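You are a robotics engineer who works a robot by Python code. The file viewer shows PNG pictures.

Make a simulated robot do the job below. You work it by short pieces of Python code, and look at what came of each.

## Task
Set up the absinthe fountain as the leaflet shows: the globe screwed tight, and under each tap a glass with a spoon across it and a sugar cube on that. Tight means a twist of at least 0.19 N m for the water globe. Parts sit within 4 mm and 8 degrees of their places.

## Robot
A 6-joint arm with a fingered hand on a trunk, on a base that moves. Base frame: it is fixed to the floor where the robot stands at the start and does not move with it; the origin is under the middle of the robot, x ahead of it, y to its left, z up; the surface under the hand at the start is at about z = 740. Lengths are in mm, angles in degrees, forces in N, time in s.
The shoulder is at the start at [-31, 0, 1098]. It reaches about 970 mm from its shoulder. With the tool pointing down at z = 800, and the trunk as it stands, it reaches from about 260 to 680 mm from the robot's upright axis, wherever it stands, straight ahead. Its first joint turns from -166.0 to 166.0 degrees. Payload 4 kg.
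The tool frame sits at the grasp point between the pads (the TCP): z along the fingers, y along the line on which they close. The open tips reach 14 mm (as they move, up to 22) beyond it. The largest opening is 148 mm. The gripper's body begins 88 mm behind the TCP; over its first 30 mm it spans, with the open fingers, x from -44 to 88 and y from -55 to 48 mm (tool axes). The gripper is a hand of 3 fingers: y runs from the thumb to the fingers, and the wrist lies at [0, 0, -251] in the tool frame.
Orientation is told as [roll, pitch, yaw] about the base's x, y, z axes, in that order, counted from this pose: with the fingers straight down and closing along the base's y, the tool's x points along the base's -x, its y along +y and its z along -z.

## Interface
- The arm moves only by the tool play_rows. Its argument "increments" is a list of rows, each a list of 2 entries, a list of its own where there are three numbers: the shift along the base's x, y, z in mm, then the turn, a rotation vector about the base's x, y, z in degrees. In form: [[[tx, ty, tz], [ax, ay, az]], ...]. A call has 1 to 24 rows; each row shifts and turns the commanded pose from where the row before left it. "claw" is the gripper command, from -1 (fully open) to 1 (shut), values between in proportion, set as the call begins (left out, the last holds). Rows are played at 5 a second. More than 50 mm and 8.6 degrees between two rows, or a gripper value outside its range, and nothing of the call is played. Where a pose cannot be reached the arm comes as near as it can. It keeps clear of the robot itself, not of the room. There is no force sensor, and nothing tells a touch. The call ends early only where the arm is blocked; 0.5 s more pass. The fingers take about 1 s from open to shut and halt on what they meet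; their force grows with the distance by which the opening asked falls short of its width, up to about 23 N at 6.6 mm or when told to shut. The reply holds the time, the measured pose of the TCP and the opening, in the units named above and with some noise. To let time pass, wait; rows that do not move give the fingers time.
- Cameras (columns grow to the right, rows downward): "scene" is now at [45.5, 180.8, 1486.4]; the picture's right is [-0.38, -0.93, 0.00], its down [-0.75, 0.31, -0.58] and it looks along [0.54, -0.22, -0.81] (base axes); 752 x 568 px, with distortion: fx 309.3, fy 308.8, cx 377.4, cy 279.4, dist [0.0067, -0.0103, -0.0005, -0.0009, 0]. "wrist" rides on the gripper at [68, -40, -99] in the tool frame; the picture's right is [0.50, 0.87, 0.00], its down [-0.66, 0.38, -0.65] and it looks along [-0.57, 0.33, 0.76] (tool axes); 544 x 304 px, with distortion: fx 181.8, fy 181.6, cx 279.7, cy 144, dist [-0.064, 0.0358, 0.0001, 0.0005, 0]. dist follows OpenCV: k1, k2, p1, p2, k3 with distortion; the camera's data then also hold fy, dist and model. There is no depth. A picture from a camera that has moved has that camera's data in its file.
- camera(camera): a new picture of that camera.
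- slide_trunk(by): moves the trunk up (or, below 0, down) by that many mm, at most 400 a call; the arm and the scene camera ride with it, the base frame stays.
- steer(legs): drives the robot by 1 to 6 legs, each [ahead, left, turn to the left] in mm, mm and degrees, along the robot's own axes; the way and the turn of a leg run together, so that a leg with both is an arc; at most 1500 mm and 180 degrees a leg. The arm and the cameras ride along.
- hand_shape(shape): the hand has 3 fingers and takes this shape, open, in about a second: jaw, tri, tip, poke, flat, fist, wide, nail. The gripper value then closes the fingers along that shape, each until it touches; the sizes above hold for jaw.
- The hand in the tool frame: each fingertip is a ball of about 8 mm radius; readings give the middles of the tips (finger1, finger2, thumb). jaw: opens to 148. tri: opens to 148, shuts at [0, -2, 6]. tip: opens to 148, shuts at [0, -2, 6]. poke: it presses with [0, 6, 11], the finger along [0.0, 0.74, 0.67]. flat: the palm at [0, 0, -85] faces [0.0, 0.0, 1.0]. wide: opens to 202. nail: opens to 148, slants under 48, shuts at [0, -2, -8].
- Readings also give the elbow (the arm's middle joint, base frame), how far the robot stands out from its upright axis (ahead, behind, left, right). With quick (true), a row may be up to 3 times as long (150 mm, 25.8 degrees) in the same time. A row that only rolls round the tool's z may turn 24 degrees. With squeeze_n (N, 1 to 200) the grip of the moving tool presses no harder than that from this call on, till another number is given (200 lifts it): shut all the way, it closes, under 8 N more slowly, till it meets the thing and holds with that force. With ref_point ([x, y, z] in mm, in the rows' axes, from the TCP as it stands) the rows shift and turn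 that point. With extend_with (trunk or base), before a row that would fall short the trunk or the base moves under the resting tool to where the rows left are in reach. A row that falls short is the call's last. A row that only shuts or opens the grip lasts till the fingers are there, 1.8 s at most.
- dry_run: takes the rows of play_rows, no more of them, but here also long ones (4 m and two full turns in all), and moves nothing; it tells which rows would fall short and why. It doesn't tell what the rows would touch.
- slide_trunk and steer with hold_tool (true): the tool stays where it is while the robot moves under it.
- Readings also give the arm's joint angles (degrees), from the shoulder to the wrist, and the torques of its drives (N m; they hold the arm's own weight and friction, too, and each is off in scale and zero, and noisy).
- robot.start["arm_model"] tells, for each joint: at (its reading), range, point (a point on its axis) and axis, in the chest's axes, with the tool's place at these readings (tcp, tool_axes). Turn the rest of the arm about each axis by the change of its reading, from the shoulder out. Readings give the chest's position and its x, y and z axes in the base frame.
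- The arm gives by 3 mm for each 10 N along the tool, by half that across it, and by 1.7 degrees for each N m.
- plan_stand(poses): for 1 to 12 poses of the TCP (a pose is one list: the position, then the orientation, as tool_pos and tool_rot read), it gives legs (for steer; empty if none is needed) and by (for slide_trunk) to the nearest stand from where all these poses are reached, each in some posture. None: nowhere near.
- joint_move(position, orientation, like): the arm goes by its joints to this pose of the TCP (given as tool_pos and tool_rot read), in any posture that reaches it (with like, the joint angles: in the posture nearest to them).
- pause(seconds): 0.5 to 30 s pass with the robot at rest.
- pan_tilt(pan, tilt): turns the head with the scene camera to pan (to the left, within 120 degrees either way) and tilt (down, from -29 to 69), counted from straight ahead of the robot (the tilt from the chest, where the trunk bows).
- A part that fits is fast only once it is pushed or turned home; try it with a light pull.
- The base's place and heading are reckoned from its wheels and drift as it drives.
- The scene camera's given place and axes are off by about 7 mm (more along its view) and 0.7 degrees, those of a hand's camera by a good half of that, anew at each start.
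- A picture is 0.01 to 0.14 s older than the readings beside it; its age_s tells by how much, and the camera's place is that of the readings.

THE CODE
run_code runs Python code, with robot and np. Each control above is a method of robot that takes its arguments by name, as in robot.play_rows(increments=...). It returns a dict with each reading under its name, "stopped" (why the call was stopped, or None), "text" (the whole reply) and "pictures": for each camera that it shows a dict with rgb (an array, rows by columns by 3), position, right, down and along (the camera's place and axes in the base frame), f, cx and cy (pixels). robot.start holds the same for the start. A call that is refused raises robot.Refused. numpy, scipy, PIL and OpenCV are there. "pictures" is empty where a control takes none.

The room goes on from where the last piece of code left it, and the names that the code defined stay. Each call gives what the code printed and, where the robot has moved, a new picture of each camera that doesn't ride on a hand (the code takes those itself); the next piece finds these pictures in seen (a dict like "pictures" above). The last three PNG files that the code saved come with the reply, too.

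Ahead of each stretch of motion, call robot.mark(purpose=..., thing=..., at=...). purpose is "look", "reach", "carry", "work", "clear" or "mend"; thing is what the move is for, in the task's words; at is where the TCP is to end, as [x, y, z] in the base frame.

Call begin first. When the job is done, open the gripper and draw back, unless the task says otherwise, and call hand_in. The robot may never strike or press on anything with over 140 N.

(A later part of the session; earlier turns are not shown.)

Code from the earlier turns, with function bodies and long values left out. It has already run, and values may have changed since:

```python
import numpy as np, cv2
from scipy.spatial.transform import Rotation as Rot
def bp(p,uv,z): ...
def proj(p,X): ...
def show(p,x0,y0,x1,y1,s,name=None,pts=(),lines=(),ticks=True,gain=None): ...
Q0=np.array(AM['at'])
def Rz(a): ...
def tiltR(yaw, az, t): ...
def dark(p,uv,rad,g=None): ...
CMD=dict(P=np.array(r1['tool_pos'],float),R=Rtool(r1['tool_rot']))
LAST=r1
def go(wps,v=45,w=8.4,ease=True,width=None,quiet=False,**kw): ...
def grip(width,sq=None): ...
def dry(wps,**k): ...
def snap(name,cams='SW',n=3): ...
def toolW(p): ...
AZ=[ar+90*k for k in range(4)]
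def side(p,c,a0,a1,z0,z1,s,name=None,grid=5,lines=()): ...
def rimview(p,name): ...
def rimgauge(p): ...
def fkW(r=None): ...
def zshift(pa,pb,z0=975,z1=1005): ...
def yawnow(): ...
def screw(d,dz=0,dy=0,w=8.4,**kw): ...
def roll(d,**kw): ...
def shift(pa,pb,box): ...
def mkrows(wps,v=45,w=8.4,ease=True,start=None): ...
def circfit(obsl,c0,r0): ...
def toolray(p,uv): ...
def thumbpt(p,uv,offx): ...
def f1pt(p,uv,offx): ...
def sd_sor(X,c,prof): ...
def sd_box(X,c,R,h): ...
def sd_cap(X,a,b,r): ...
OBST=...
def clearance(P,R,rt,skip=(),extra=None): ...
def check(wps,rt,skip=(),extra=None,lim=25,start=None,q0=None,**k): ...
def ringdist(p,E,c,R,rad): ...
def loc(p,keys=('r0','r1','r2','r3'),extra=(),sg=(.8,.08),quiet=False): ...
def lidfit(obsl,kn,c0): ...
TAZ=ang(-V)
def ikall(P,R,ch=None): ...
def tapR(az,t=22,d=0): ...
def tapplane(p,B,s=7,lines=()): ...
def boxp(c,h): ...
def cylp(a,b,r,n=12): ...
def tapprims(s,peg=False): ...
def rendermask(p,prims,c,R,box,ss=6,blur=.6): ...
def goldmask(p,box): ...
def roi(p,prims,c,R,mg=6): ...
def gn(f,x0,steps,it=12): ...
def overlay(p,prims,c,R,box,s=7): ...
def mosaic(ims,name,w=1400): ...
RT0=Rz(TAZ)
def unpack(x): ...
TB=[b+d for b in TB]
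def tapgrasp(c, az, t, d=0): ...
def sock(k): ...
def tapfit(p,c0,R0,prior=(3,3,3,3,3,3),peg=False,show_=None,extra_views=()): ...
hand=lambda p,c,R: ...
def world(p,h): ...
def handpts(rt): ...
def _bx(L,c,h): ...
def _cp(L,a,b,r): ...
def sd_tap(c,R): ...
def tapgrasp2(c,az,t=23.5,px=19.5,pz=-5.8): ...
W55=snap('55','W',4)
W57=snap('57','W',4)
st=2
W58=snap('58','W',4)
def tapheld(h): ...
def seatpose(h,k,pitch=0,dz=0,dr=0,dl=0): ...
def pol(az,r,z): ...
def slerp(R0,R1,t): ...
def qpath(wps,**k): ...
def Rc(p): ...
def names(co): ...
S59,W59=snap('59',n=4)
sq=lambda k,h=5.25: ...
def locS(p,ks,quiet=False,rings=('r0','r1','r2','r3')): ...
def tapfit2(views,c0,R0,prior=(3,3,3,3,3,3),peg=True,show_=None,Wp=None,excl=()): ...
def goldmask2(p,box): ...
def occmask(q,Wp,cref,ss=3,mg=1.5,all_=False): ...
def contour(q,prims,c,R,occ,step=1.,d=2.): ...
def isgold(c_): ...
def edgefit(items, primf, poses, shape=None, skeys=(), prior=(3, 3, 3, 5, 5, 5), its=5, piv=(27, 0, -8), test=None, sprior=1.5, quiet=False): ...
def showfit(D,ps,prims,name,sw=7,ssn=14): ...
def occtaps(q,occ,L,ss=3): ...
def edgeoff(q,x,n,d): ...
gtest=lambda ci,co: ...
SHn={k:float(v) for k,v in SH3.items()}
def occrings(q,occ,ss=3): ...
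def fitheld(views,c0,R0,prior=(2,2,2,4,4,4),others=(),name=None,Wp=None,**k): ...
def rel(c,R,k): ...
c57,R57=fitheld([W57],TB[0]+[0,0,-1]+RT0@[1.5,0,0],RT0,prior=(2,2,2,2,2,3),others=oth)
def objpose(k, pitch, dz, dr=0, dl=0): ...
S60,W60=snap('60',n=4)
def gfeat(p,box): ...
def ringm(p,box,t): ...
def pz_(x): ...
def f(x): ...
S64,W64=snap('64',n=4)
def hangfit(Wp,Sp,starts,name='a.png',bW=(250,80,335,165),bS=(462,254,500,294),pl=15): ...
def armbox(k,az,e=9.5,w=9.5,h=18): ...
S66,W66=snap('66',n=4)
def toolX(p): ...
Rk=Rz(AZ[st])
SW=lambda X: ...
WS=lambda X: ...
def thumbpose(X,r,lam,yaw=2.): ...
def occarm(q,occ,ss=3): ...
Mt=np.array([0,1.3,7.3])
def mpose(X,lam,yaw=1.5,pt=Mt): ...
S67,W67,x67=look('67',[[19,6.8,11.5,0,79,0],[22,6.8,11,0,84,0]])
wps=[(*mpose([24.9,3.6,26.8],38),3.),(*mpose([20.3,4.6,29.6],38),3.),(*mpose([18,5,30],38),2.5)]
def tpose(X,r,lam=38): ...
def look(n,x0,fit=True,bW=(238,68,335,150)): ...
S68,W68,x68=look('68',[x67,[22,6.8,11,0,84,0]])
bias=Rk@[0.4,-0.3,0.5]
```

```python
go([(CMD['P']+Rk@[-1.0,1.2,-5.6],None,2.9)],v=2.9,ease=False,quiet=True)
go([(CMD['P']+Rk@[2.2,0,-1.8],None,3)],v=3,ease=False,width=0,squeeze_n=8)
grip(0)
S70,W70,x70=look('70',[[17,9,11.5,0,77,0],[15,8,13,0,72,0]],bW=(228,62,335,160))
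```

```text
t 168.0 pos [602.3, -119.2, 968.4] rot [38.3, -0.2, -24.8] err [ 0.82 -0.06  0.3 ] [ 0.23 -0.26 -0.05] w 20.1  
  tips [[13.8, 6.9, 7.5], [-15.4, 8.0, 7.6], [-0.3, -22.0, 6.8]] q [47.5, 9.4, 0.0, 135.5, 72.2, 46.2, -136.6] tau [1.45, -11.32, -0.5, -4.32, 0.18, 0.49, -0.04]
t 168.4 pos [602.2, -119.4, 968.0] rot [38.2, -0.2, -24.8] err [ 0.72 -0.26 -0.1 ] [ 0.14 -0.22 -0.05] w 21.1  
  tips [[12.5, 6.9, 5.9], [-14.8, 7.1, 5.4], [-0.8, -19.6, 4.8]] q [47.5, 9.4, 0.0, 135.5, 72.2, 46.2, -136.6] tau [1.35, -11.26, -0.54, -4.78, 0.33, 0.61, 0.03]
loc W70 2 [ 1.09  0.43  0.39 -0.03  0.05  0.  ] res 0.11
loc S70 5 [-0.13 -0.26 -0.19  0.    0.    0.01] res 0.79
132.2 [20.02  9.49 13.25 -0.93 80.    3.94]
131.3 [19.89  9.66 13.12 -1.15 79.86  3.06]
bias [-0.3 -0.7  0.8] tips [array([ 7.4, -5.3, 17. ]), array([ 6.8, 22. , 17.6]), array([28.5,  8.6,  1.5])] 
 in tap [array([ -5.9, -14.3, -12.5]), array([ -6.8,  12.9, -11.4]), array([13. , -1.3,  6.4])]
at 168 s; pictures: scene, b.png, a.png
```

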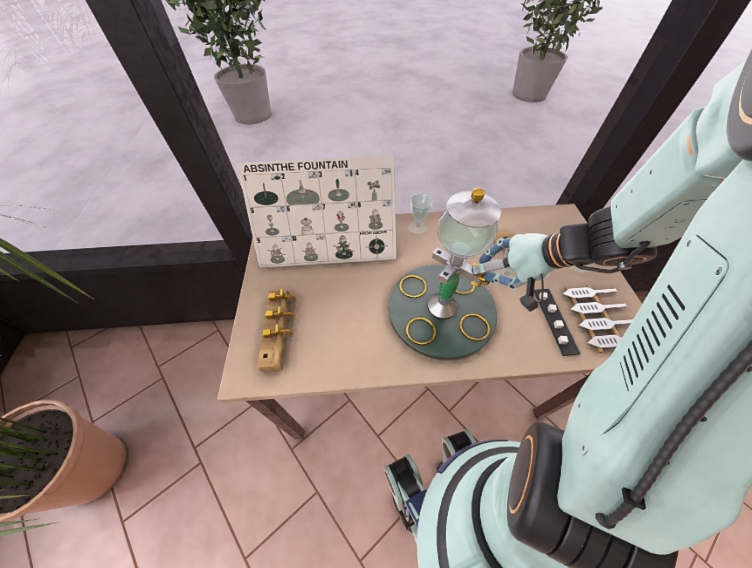

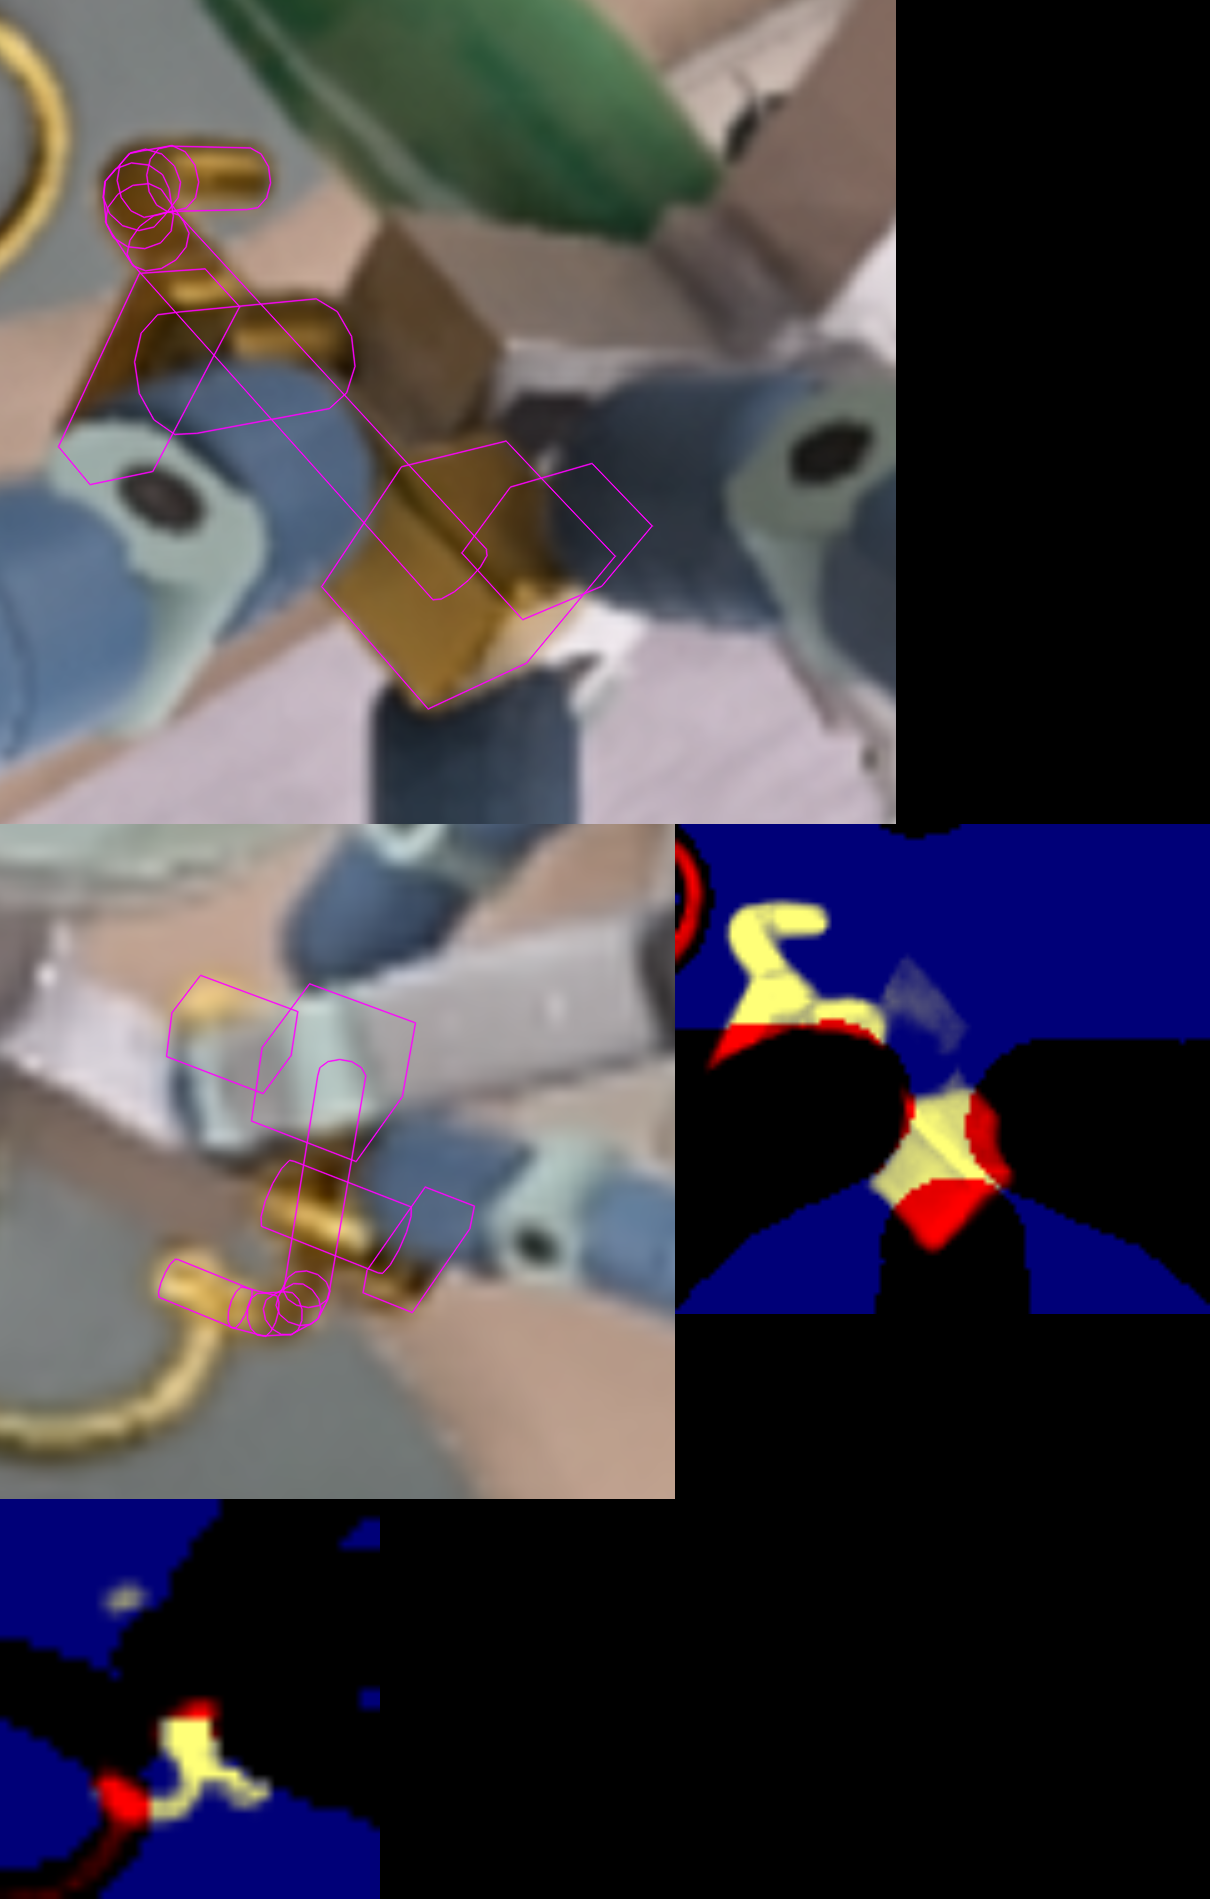

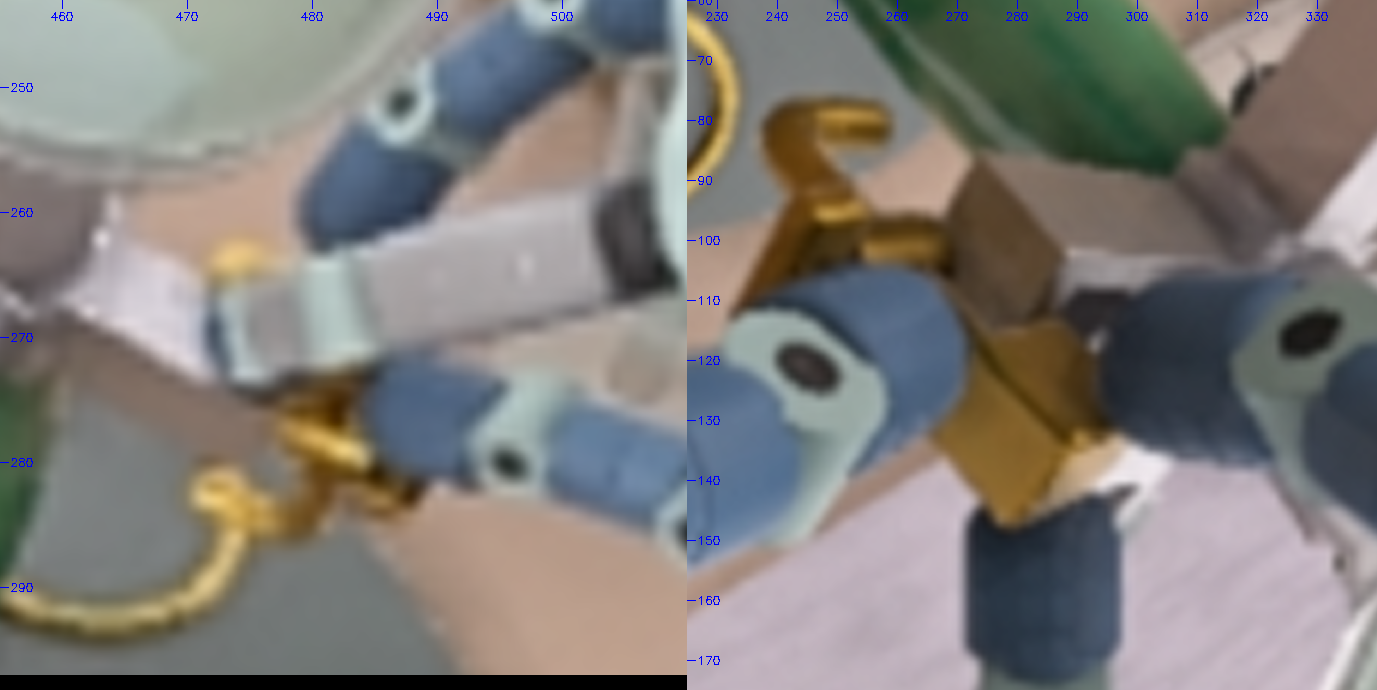

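```python
c70,R70=pz_(x70)
def handX(p,c,R): tp_,R_=toolX(p);return (c-tp_)@R_,R_.T@R
def worldX(p,h): tp_,R_=toolX(p);return tp_+R_@h[0],R_@h[1]
h70=handX(W70,c70,R70)
robot.mark(purpose='mend',thing='tap 1 (stand it in its rack hole again, to grip it anew)',at=[float(x) for x in np.round(TB[0]+[0,0,8])])
go([(CMD['P']+Rk@[4,0,4],None,3),(CMD['P']+Rk@[26,-6,14],None,9)],v=5,ease=False)
S71,W71=snap('71',n=3);locS(W71,[],True)
def fit1(Wp,h,others=(),name='b.png',prior=(2,2,2,4,4,4),extra=(),f2=False):
    c0,R0=worldX(Wp,h)
    it=[(q,0,occrings(q,occtaps(q,occmask(q,Wp,c0+R0@[10,0,-8],mg=1.8 if q['cam']=='wrist' else .5,all_=f2),others))) for q in (Wp,)+tuple(extra)]
    ps,s=edgefit(it,lambda s:tapprims(s,True),[(c0,R0)],SHn,prior=prior,test=lambda ci,co:(ci>45)&(ci-co>35),piv=(10,0,-8))
    if name: showfit(edgefit.D,ps,tapprims(s,True),name,sw=8,ssn=16)
    c,R=ps[0];tp_,R_=toolX(Wp);print(' tips in tap',[((tp_+R_@t_-c)@R).round(1) for t_ in Wp['tips']])
    return c,R,handX(Wp,c,R)
c,R,h71=fit1(W71,h70,extra=(S71,))
mosaic([show(W70,225,60,340,175,6,None),show(W71,225,60,340,175,6,None)],'a.png',1420)
```

```text
t 169.9 pos [584.5, -139.3, 982.7] rot [38.3, -0.2, -24.8] err [-0.08  0.54  0.6 ] [ 0.23 -0.26 -0.05] w 19.9  
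  tips [[13.4, 6.0, 5.8], [-13.6, 7.5, 5.2], [-0.5, -17.1, 3.1]] q [52.0, 6.4, 0.0, 137.1, 68.2, 49.2, -136.2] tau [1.32, -10.59, -0.51, -5.03, 0.3, 0.65, -0.05]
loc W71 3 [ 1.07  0.11  0.43 -0.01  0.05  0.01] res 0.16
 d [ 0.11 -0.66 -1.55  2.74  6.76  0.57] sd [0.13 0.18 0.18 0.64 0.4  0.25]
 n [103, 43] rms 0.89
 tips in tap [array([ -5.2, -14.6, -11.4]), array([ -6.8,  12.4, -12.6]), array([ 8. , -0.2,  7.4])]
at 170 s; pictures: scene, b.png, a.png
```

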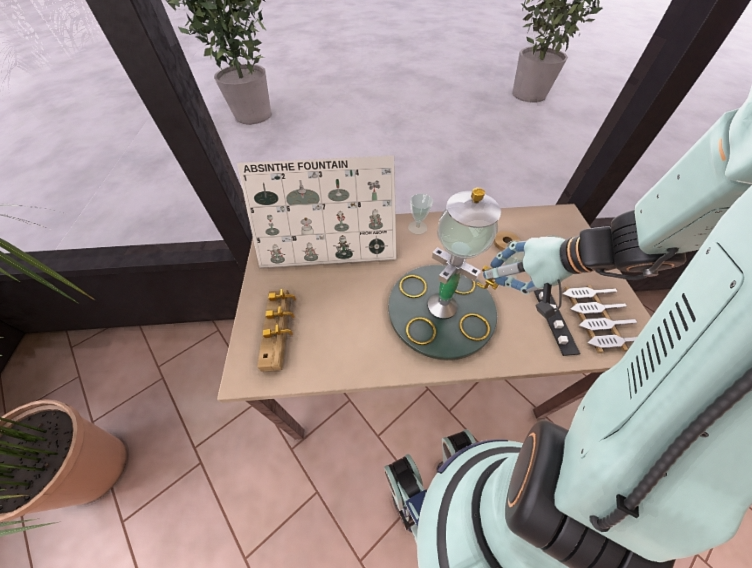

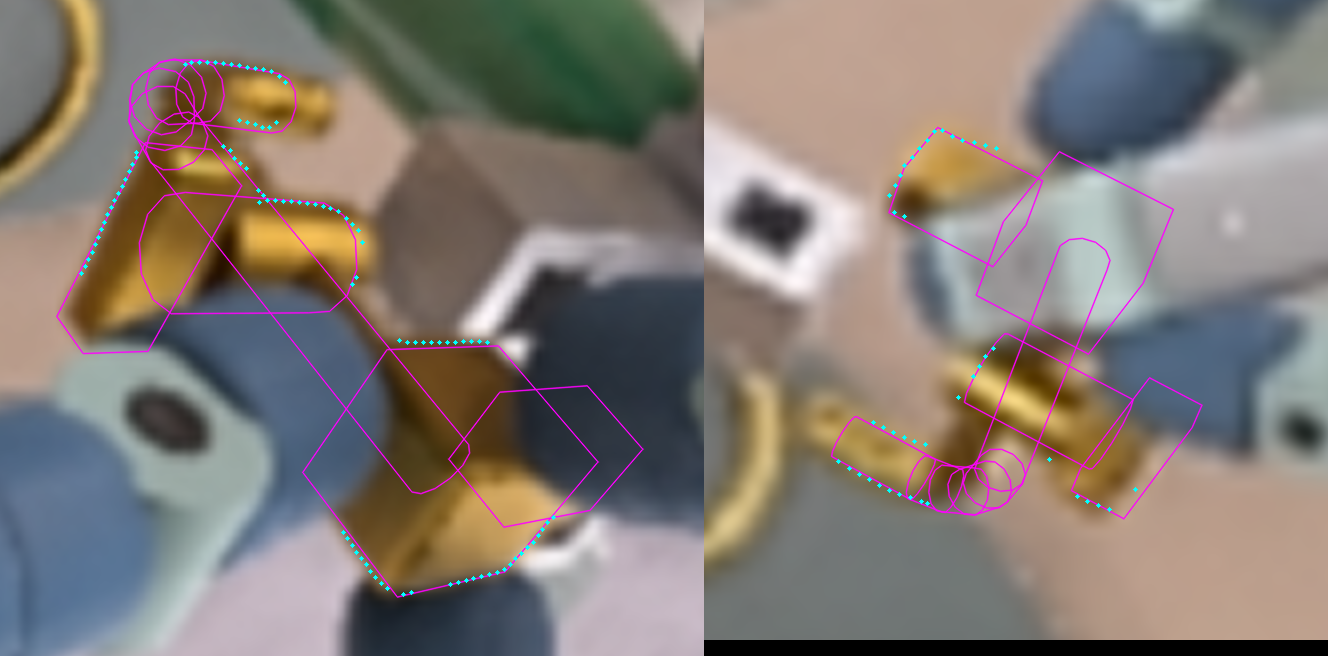

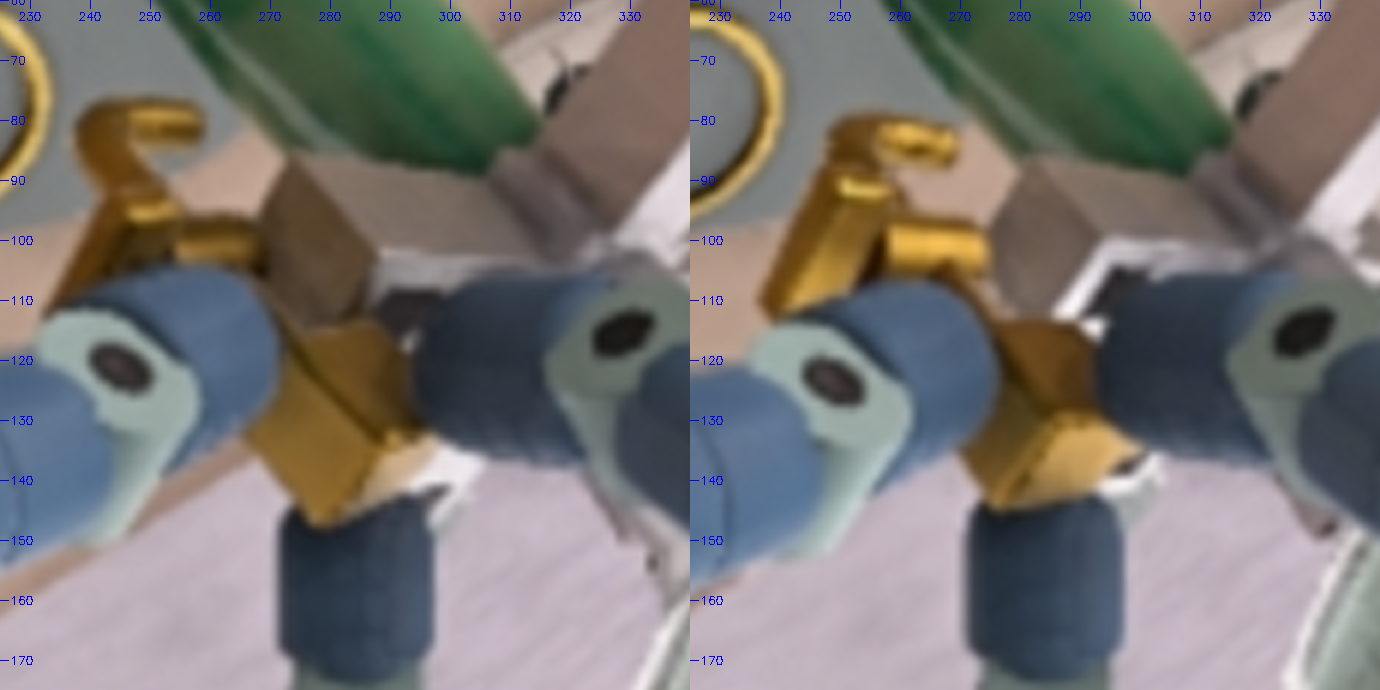

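```python
h=h71
for i in range(2):
    c,R,h=fit1(W71,h,extra=(S71,),prior=(3,3,3,8,8,8))
h71=h
def threl(h):
    a=h[1].T@[0,0,-1.];print('hand axis in tap: lean out %.1f  side %.1f'%(np.degrees(np.arctan2(a[0],a[2])),np.degrees(np.arcsin(a[1]))),'tool x in tap',(h[1].T@[1.,0,0]).round(2))
threl(h71);threl(h70)
print(np.round(LAST['chest position']),Q0 if 'Q0' in globals() else '')
for azs in (TAZ,TAZ-90,TAZ+180,TAZ+90):
    for lam in (45,55,62):
        R=tiltR(azs+90,azs,-lam);print(round(azs),lam,ikall(TB[0]+[0,0,5],R),ikall(TB[0]+[0,0,35],R))
```

```text
d [ 0.74  0.28 -0.96 -2.66  4.85  0.11] sd [0.12 0.13 0.14 0.4  0.16 0.16]
 n [155, 88] rms 0.71
 tips in tap [array([ -5.7, -14.7, -12.4]), array([ -7.2,  12.4, -12.5]), array([ 5.9, -1.2,  8. ])]
 d [ 0.26  0.22 -0.24  0.14  0.2  -0.18] sd [0.13 0.13 0.12 0.39 0.15 0.15]
 n [156, 94] rms 0.70
 tips in tap [array([ -5.9, -14.9, -12.2]), array([ -7.5,  12.1, -12.4]), array([ 5.6, -1.4,  8.3])]
hand axis in tap: lean out -53.4  side -1.2 tool x in tap [ 0.01 -1.   -0.03]
hand axis in tap: lean out -41.6  side -1.9 tool x in tap [ 0.02 -1.   -0.03]
[ 179. -217. 1103.] [ -9.48   6.49   0.   104.42  -1.68  60.34 -79.8 ]
-71 45 none 2 [-45.  81.  22. -26. 112. -26.]
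-71 55 none 63 none 74
-71 62 none 92 none 104
-161 45 [-25.  71.  46.  25.  91.  35.] [-25.  67.  48.  25.  92.  36.]
-161 55 [-23.  84.  23.  31. 108.  39.] [-23.  78.  31.  31. 107.  39.]
-161 62 none 39 none 32
109 45 [-23.  44. 115. 119.  35.  14.] [-23.  39. 117. 115.  33.  18.]
109 55 [-20.  48. 117. 123.  48.   6.] [-20.  43. 119. 121.  47.   8.]
109 62 [-18.  51. 116. 124.  58.   2.] [-18.  47. 119. 123.  56.   4.]
19 45 [-53.  50. 105. -91.  48. -29.] [-54.  46. 107. -89.  49. -32.]
19 55 [-56.  54. 105. -97.  59. -21.] [-56.  50. 107. -95.  59. -23.]
19 62 [-57.  58. 104. -99.  66. -17.] [-58.  54. 106. -98.  66. -19.]
at 170 s; pictures: b.png
```

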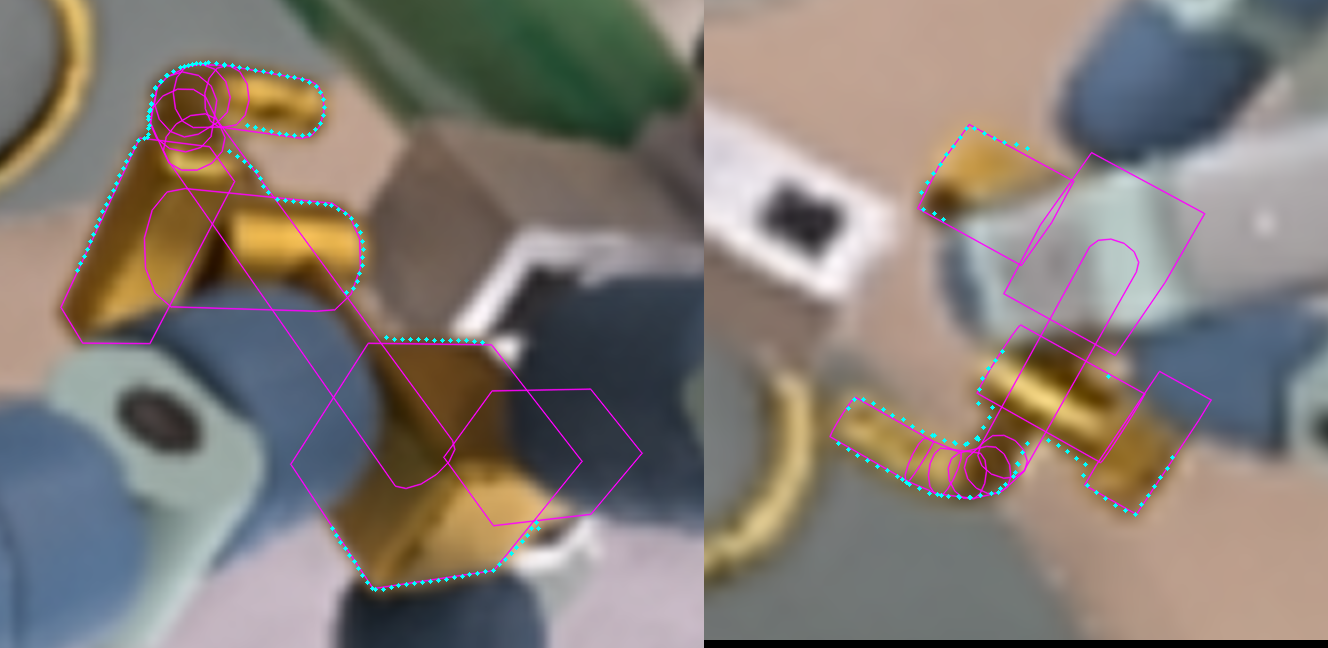

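```python
uvW=dark(W58,(286.5,91.5),9);print(uvW)
us=[dark(p,proj(p,TB[0]-[0,0,17]),4) for p in (S59,S60,S64,S66,S70)];print(np.round(us,2))
for z_ in (770,771,772,773,774): print(z_,bp(W58,uvW,z_).round(1),np.mean([bp(p,u,z_) for p,u in zip((S59,S60,S64,S66,S70),us)],0).round(1))
print(TB[0],toolW(W58)[0],toolW(W57)[0],c57+R57@[0,0,-16])
HO=np.r_[bp(W58,uvW,772.5)[:2],772.5]
sqH=lambda H_,h=5.25:[H_+RT0@[a*h,b*h,0] for a,b in [(1,1),(1,-1),(-1,-1),(-1,1),(1,1)]]
uv=proj(S70,HO)
mosaic([show(W58,266,72,306,112,16,None,lines=[sqH(HO)]),show(S70,uv[0]-20,uv[1]-20,uv[0]+24,uv[1]+20,16,None,lines=[sqH(HO)])],'a.png',1420)
RA=TAZ+180
def heldpts(h):
    L=np.array([[0,0,-8],[0,0,-20],[0,0,-27],[28,0,-8],[28,0,8],[54,0,-14],[55,0,-25]],float);return h[0]+L@h[1].T,np.array([11,6,6,7,11,4,4.])
def handfor(h,c,R): Rh=R@h[1].T;return c-Rh@h[0],Rh
TBn=[t+[0,0,-1] for t in TB]
for i in (1,2,3): OBST['tap%d'%i]=sd_tap(TB[i]+[0,0,1.5],RT0@Rz(4 if i==1 else 0))
OBST['rack']=lambda X:np.minimum(_bx((X-HO)@RT0,[14,82,-16.5],[28,110,16.5]),_bx((X-HO)@RT0,[28.5,82,0],[6.5,110,2.7]))
for d in (25,0,-8,-12):
    P,R=handfor(h71,HO+[0,0,31+d],Rz(RA));print(d,ikall(P,R),{k:(round(float(v[0]),1),str(v[1])) for k,v in clearance(P,R,[15,15,17]).items() if v[0]<25})
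Pr,Rr=handfor(h71,HO+[0,0,31+22],Rz(RA))
wps=[(pol(228,108,995),tiltR(-38,246,29),22),(pol(198,127,996),tiltR(-66,250,23),32),(pol(168,156,990),tiltR(-96,258,22),38),(pol(140,235,945),tiltR(-128,275,34)),(Pr+[22,-50,45],slerp(tiltR(-128,275,34),Rr,.85),35),(Pr,Rr,18)]
check(wps,[15,15,17],extra=heldpts(h71),lim=50);dry(wps);qpath(wps)
Pq,Rq=tapgrasp2(TB[0],RA);print(ikall(Pq,Rq),ikall(Pq+[0,0,45],Rq))
```

```text
[286.58  91.89]
[[265.01 355.53]
 [264.88 355.53]
 [265.   355.52]
 [264.98 355.53]
 [264.88 355.51]]
770 [365.7 340.  770. ] [366.9 340.3 770. ]
771 [365.5 339.1 771. ] [366.6 339.9 771. ]
772 [365.3 338.2 772. ] [366.3 339.4 772. ]
773 [365.1 337.2 773. ] [366.  338.9 773. ]
774 [364.9 336.3 774. ] [365.7 338.4 774. ]
[366.42 339.58 789.44] [375.92 311.59 832.27] [376.15 310.74 786.53] [365.45 336.92 774.94]
25 [-19.  42. 119. 117.  45.  12.] {'tap1': (14.8, 'f1mid')}
0 [-19.  46. 117. 119.  46.   9.] {'tap1': (5.4, 'f1mid'), 'rack': (8.6, 'f1dist')}
-8 [-19.  47. 117. 120.  47.   9.] {'tap1': (5.6, 'f1mid'), 'rack': (0.7, 'f1dist')}
-12 [-19.  48. 116. 120.  47.   8.] {'tap1': (6.8, 'f1mid'), 'rack': (-3.3, 'f1dist')}
rows 25 ikerr 0.0 armclear 72 qmin [ -19.  -11.  118.   43.   31. -131.] qmax [ 52.  43. 146. 118.  48.  12.] maxstep 5.8
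   {'stem': (47.8, 'held', [578.0, -140.0, 984.0]), 'globe': (35.1, 'f2mid', [578.0, -140.0, 984.0]), 'cross': (12.0, 'held', [578.0, -140.0, 984.0]), 'tap1': (12.7, 'f1mid', [369.0, 332.0, 822.0]), 'rack': (20.0, 'held', [369.0, 332.0, 822.0])}
every row is in reach
fingertips at the last pose, as now bent (base frame): [[381.0, 337.0, 813.0], [356.0, 327.0, 814.0], [365.0, 344.0, 833.0]]
1 [ 576. -140.  985.] [  51.    4.  138.   65.   48. -129.] 0.0
2 [ 558. -140.  992.] [  50.   -0.  139.   58.   45. -114.] 0.0
3 [ 542. -134.  995.] [  47.   -3.  140.   53.   44. -100.] 0.0
4 [ 528. -123.  995.] [ 44.  -6. 142.  51.  42. -87.] 0.0
5 [ 515. -111.  996.] [ 41.  -8. 143.  48.  41. -74.] 0.0
6 [ 501. -100.  996.] [ 37. -10. 144.  45.  40. -60.] 0.0
7 [492. -81. 994.] [ 32. -11. 145.  44.  38. -47.] 0.0
8 [484. -62. 993.] [ 28. -11. 145.  44.  36. -35.] 0.0
9 [475. -43. 991.] [ 23. -11. 146.  43.  35. -22.] 0.0
10 [468. -22. 988.] [ 18. -11. 145.  44.  34. -11.] 0.0
11 [461.   5. 978.] [ 15.  -7. 145.  49.  33.  -6.] 0.0
12 [455.  31. 968.] [ 12.  -4. 145.  57.  32.  -4.] 0.0
13 [449.  58. 958.] [  9.  -1. 144.  66.  32.  -3.] 0.0
14 [443.  84. 947.] [  6.   3. 144.  76.  31.  -3.] 0.0
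15 [435. 114. 936.] [  2.   7. 142.  83.  32.  -2.] 0.0
16 [427. 144. 923.] [ -2.  12. 140.  89.  33.   0.] 0.0
17 [419. 175. 910.] [ -5.  17. 137.  94.  35.   2.] 0.0
18 [411. 206. 898.] [ -8.  21. 134.  98.  37.   5.] 0.0
19 [403. 236. 885.] [-10.  26. 131. 103.  39.   7.] 0.0
20 [395. 267. 873.] [-13.  30. 127. 107.  41.  10.] 0.0
21 [388. 288. 861.] [-15.  34. 125. 110.  43.  11.] 0.0
22 [383. 301. 850.] [-16.  36. 123. 112.  44.  11.] 0.0
23 [377. 313. 839.] [-17.  39. 121. 115.  44.  11.] 0.0
24 [372. 325. 827.] [-18.  41. 119. 117.  45.  12.] 0.0
25 [369. 332. 822.] [-19.  43. 118. 117.  46.  12.] 0.0
[-43.  65.  54. -18.  77. 159.] [-44.  60.  56. -17.  80. 158.]
at 170 s; pictures: scene, a.png
```

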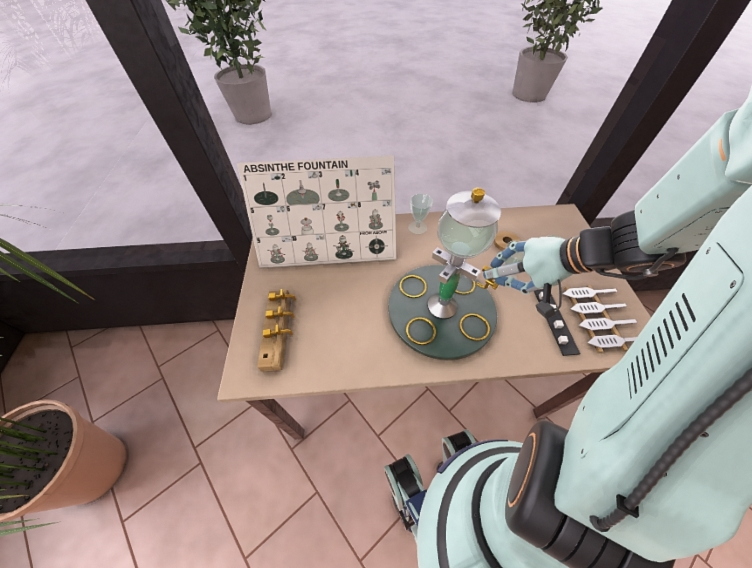

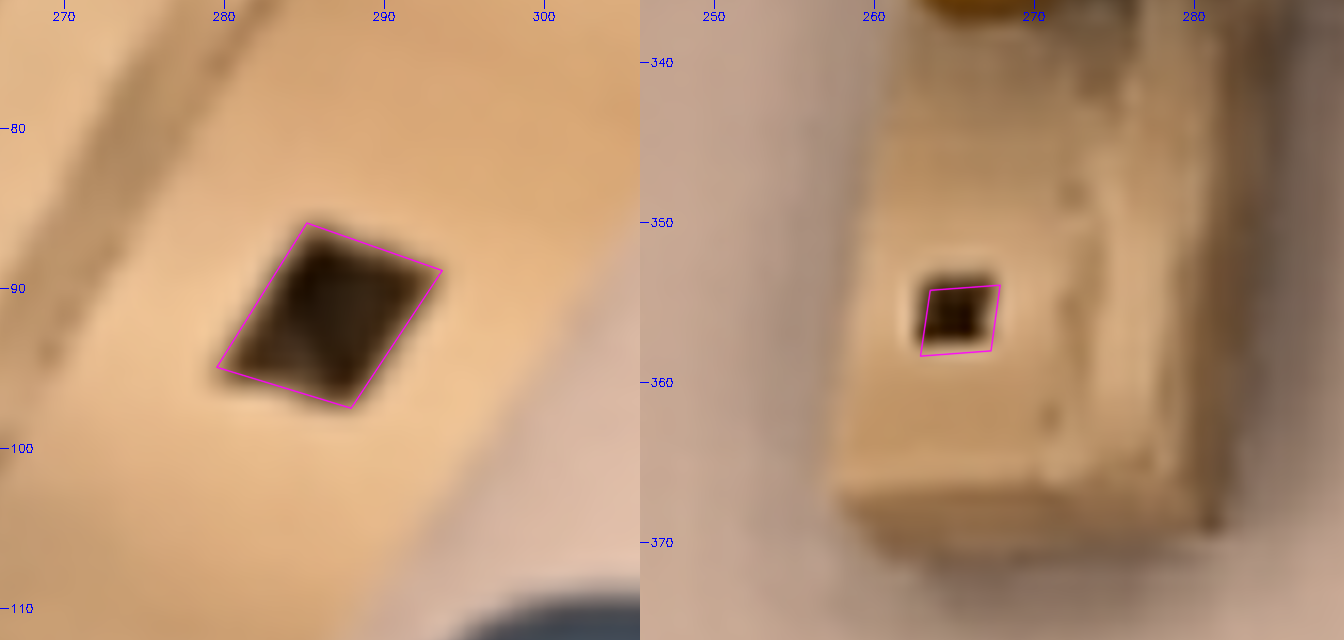

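```python
HO=np.array([365.8,338.8,772.3])
Pr,Rr=handfor(h71,HO+[0,0,31+22],Rz(RA))
wps=[(pol(228,108,995),tiltR(-38,246,29),24),(pol(198,127,996),tiltR(-66,250,23),34),(pol(168,156,990),tiltR(-96,258,22),42),(pol(140,235,945),tiltR(-128,275,34)),(Pr+[20,-48,45],slerp(tiltR(-128,275,34),Rr,.85),42),(Pr,Rr,22)]
rows,poses=mkrows(wps);print(len(rows));t=robot.dry_run(increments=rows[:24])['text'];print(t)
if 'every row is in reach' in t:
    go(wps)
    S72,W72=snap('72',n=4)
    oth=[(TBn[j],RT0) for j in (1,2,3)]
    c,R,h72=fit1(W72,h71,others=oth,prior=(3,3,3,8,8,8));threl(h72)
    uv=proj(S72,HO)
    mosaic([show(W72,215,55,345,175,5.5,None,lines=[sqH(HO)]),show(S72,uv[0]-30,uv[1]-30,uv[0]+30,uv[1]+25,11.5,None,lines=[sqH(HO)])],'a.png',1420)
```

```text
23
every row is in reach
fingertips at the last pose, as now bent (base frame): [[381.0, 338.0, 813.0], [356.0, 328.0, 814.0], [365.0, 345.0, 833.0]]
t 175.3 pos [370.2, 332.2, 821.1] rot [-53.6, -1.4, -160.8] err [ 0.52 -0.46 -0.6 ] [ 0.23 -0.02 -0.03] w 20.0  
  tips [[13.4, 6.0, 5.8], [-13.6, 7.5, 5.2], [-0.1, -14.8, 2.8]] q [-19.1, 42.9, 0.0, 118.2, 117.6, 45.6, 11.7] tau [-0.98, -18.41, -0.31, -3.29, 0.04, 1.0, -0.05]
 d [-0.89 -1.18 -0.36  2.07  5.94  2.3 ] sd [0.32 0.35 0.49 1.01 0.35 0.42]
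 n [75] rms 0.52
 tips in tap [array([ -5.1, -13.3, -13. ]), array([ -5.5,  13.7, -14.2]), array([3.3, 0.1, 6.3])]
hand axis in tap: lean out -59.4  side 1.8 tool x in tap [-0.03 -1.    0.01]
at 175 s; pictures: scene, b.png, a.png
```

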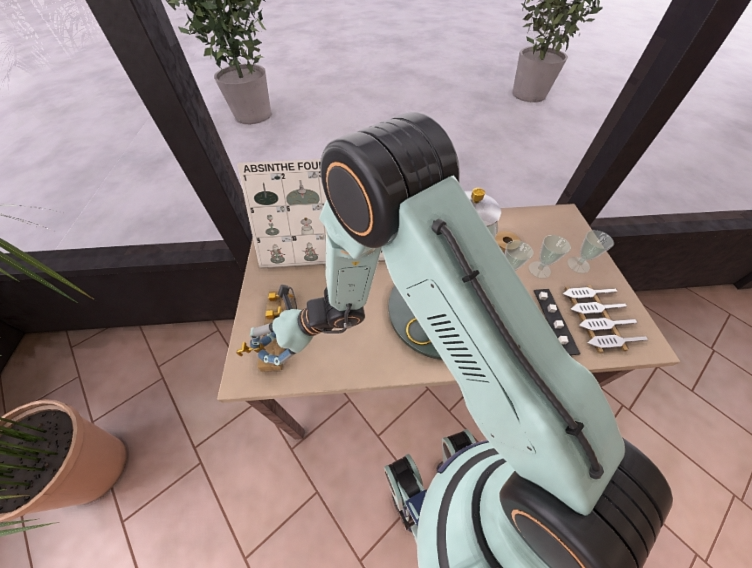

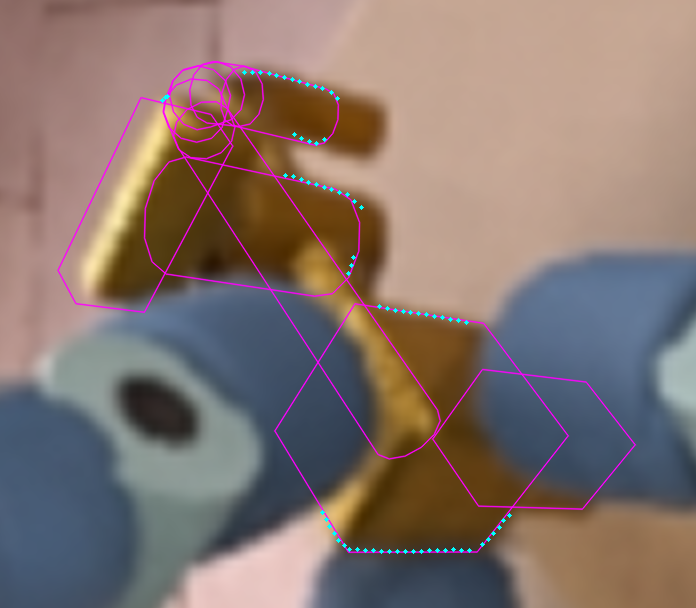

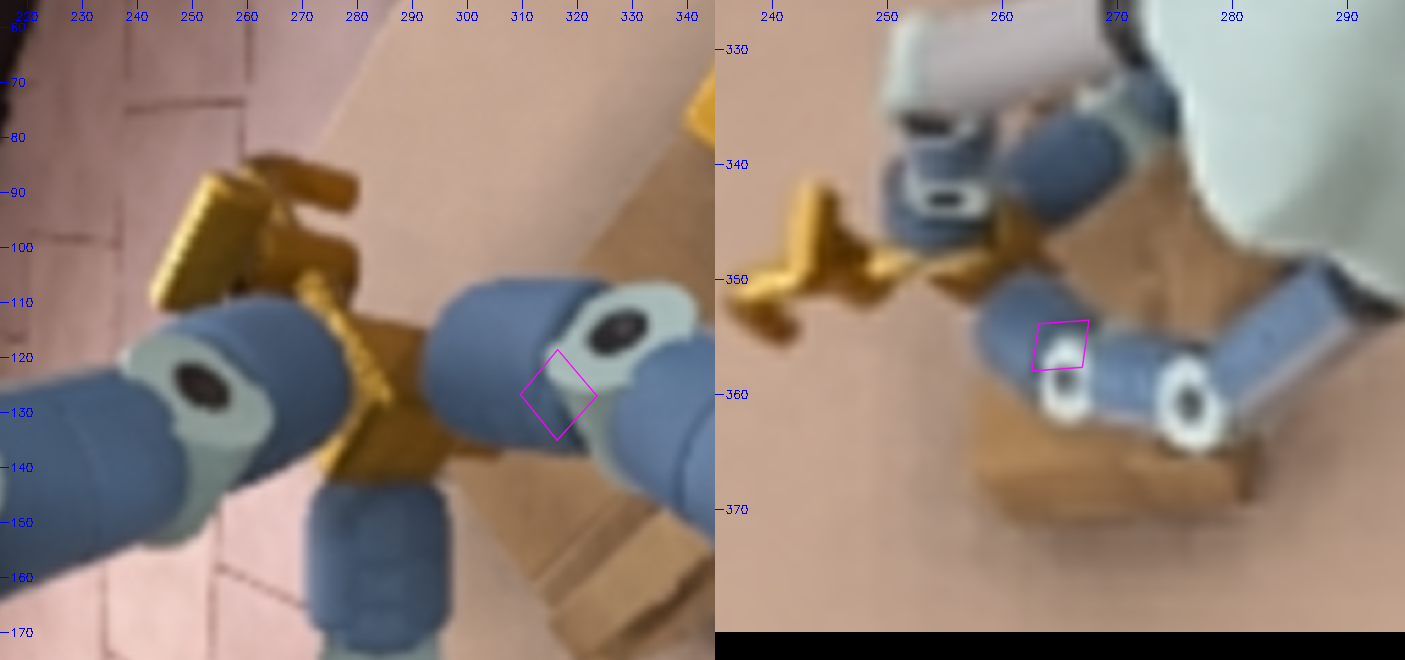

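```python
h=h72
for i in range(3):
    c,R,h=fit1(W72,h,others=oth,prior=(3,3,3,8,8,8),extra=(S72,) if i==2 else ())
h72=h;threl(h72)
RAk=Rz(RA)
def relH(c,R): print('angles',np.degrees(Rot.from_matrix(RAk.T@R).as_rotvec()),'block',(c-HO)@RAk,'peg tip',(c+R@[0,0,-31]-HO)@RAk)
relH(c,R)
mosaic([show(W72,270,0,544,304,2.5,None),show(W58,190,30,330,180,5,None)],'a.png',1420)
```

```text
d [ 0.7   0.56 -2.2  -0.85  4.41 -0.63] sd [0.25 0.2  0.24 0.39 0.21 0.19]
 n [146] rms 0.36
 tips in tap [array([ -5.4, -14. , -12.2]), array([ -6.,  13., -13.]), array([ 1.4, -0.8,  7.9])]
 d [ 0.77  0.6  -0.98 -0.33  0.38 -0.36] sd [0.27 0.21 0.23 0.39 0.21 0.18]
 n [146] rms 0.34
 tips in tap [array([ -6. , -14.7, -11.4]), array([ -6.8,  12.4, -12.1]), array([ 0.5, -1.5,  8.8])]
 d [-0.41 -0.38  0.58  0.34  0.03  0.07] sd [0.12 0.1  0.12 0.35 0.19 0.16]
 n [149, 70] rms 0.76
 tips in tap [array([ -5.6, -14.3, -11.9]), array([ -6.4,  12.7, -12.8]), array([ 0.9, -1. ,  8.3])]
hand axis in tap: lean out -64.2  side 0.6 tool x in tap [-0.02 -1.   -0.01]
angles [ 1.08 10.73  1.45] block [ 0.86 -1.73 50.9 ] peg tip [-4.92 -1.23 20.44]
at 175 s; pictures: b.png, a.png
```

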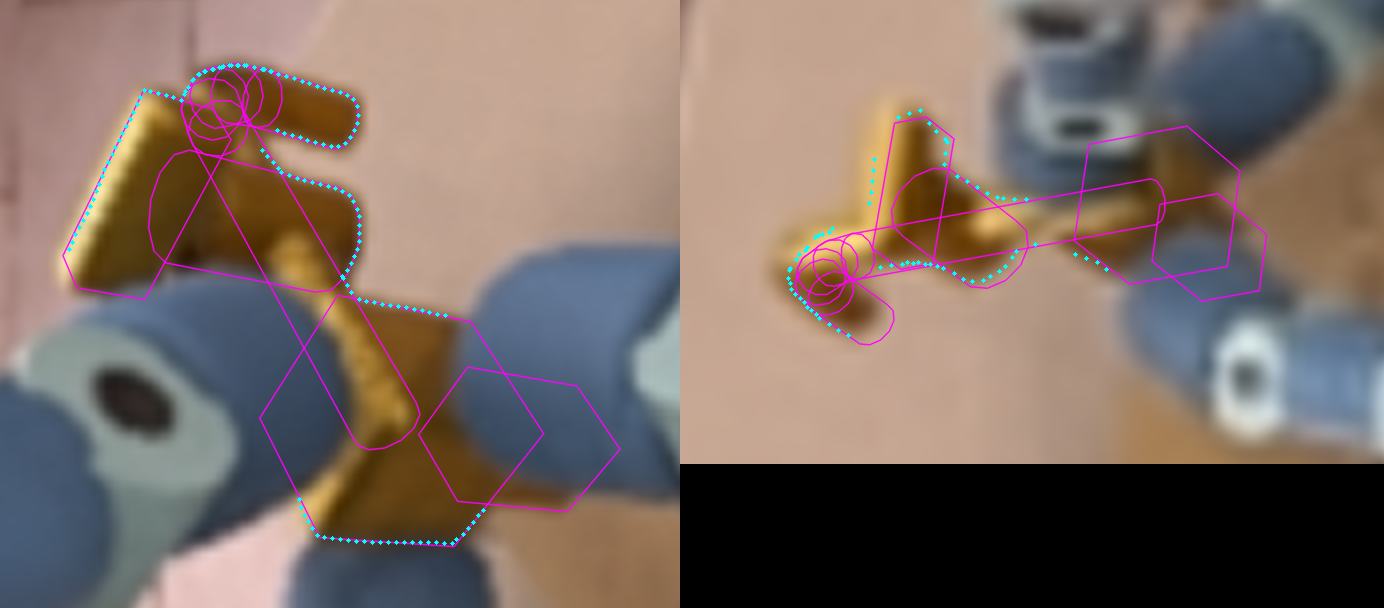

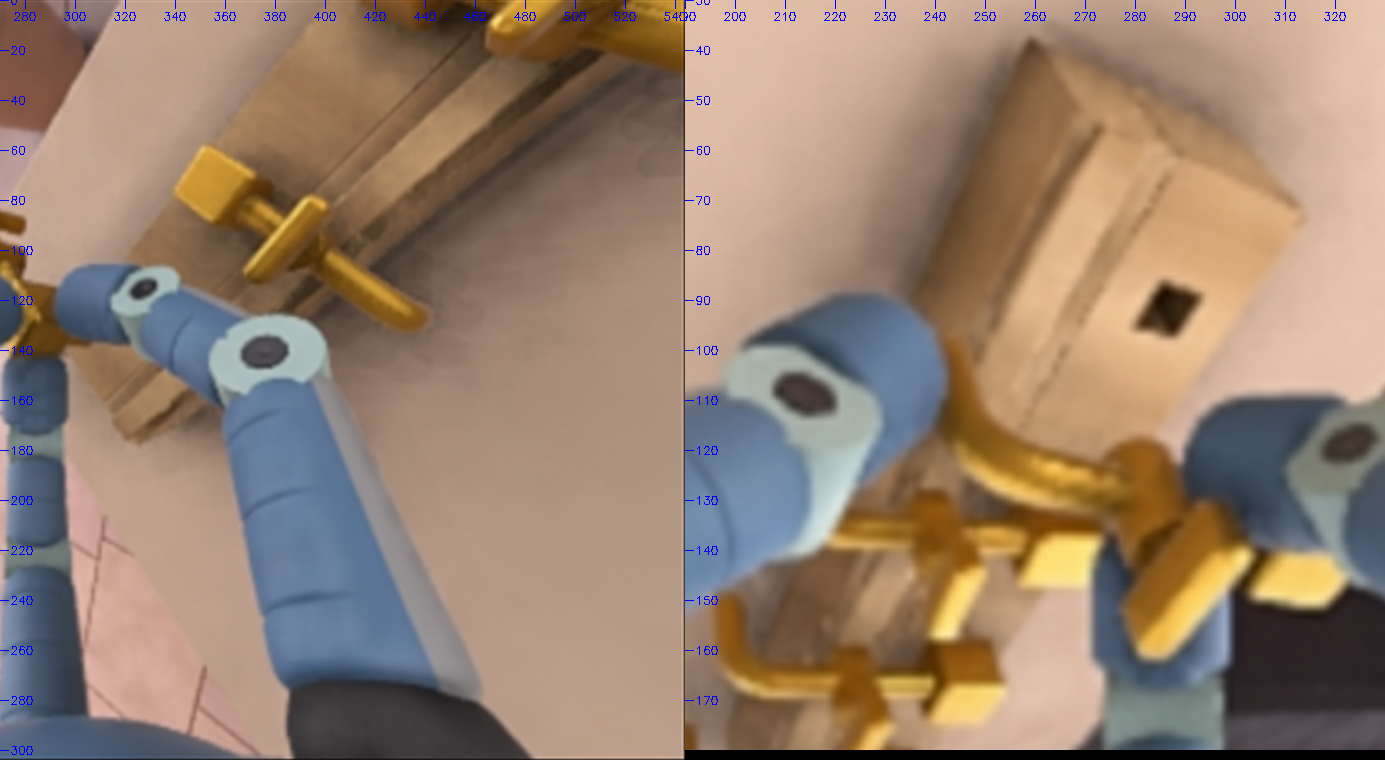

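```python
for nm,uv,z_ in [('rear near top',(313.6,73),772.3),('ridge in',(288.5,61),775),('ridge out',(273.5,54.5),775),('front near top',(268.5,52),772.3),('front near bottom',(259,37.5),740)]:
    print(nm,((bp(W58,uv,z_)-HO)@RT0).round(1))
RK=dict(xr=-13.,xf=41.,ye=-26.,r0=21.5,r1=35.5,rh=2.7,zt=0.,yaw=0.)
def racklines(k):
    R=RT0@Rz(k['yaw']);o=HO+[0,0,k['zt']];zb=740-o[2]
    L=dict(rear=[[k['xr'],k['ye']+3,0],[k['xr'],120,0]],end=[[k['xr']+2,k['ye'],0],[k['r0']-4,k['ye'],0]],front=[[k['xf'],k['ye']+3,0],[k['xf'],120,0]],
           rin=[[k['r0'],k['ye']+3,k['rh']],[k['r0'],120,k['rh']]],rout=[[k['r1'],k['ye']+3,k['rh']],[k['r1'],120,k['rh']]],rend=[[k['r0']+2,k['ye'],k['rh']],[k['r1']-2,k['ye'],k['rh']]],
           fbot=[[k['xf'],k['ye']+3,zb],[k['xf'],120,zb]],ebot=[[k['xf']-2,k['ye'],zb],[k['xr']+2,k['ye'],zb]],fv=[[k['xf'],k['ye'],-3],[k['xf'],k['ye'],zb+3]],rv=[[k['xr'],k['ye'],-3],[k['xr'],k['ye'],zb+3]])
    return {n:o+np.array(v,float)@R.T for n,v in L.items()}
dense=lambda L,n=12:L[0]+np.linspace(0,1,n)[:,None]*(L[1]-L[0])
LL=[dense(v) for v in racklines(RK).values()]+[sqH(HO)]
mosaic([show(W58,215,30,325,150,6.2,None,lines=LL),show(W72,285,40,425,185,5.1,None,lines=LL),show(W55,215,45,340,170,5.5,None,lines=LL),show(S72,245,335,295,380,14,None,lines=LL)],'a.png',1420)
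```

```text
rear near top [-14.1 -27.4   0. ]
ridge in [ 18.5 -28.4   2.7]
ridge out [ 33.4 -28.2   2.7]
front near top [ 36.7 -27.6   0. ]
front near bottom [ 34.2 -26.6 -32.3]
at 175 s; pictures: a.png
```

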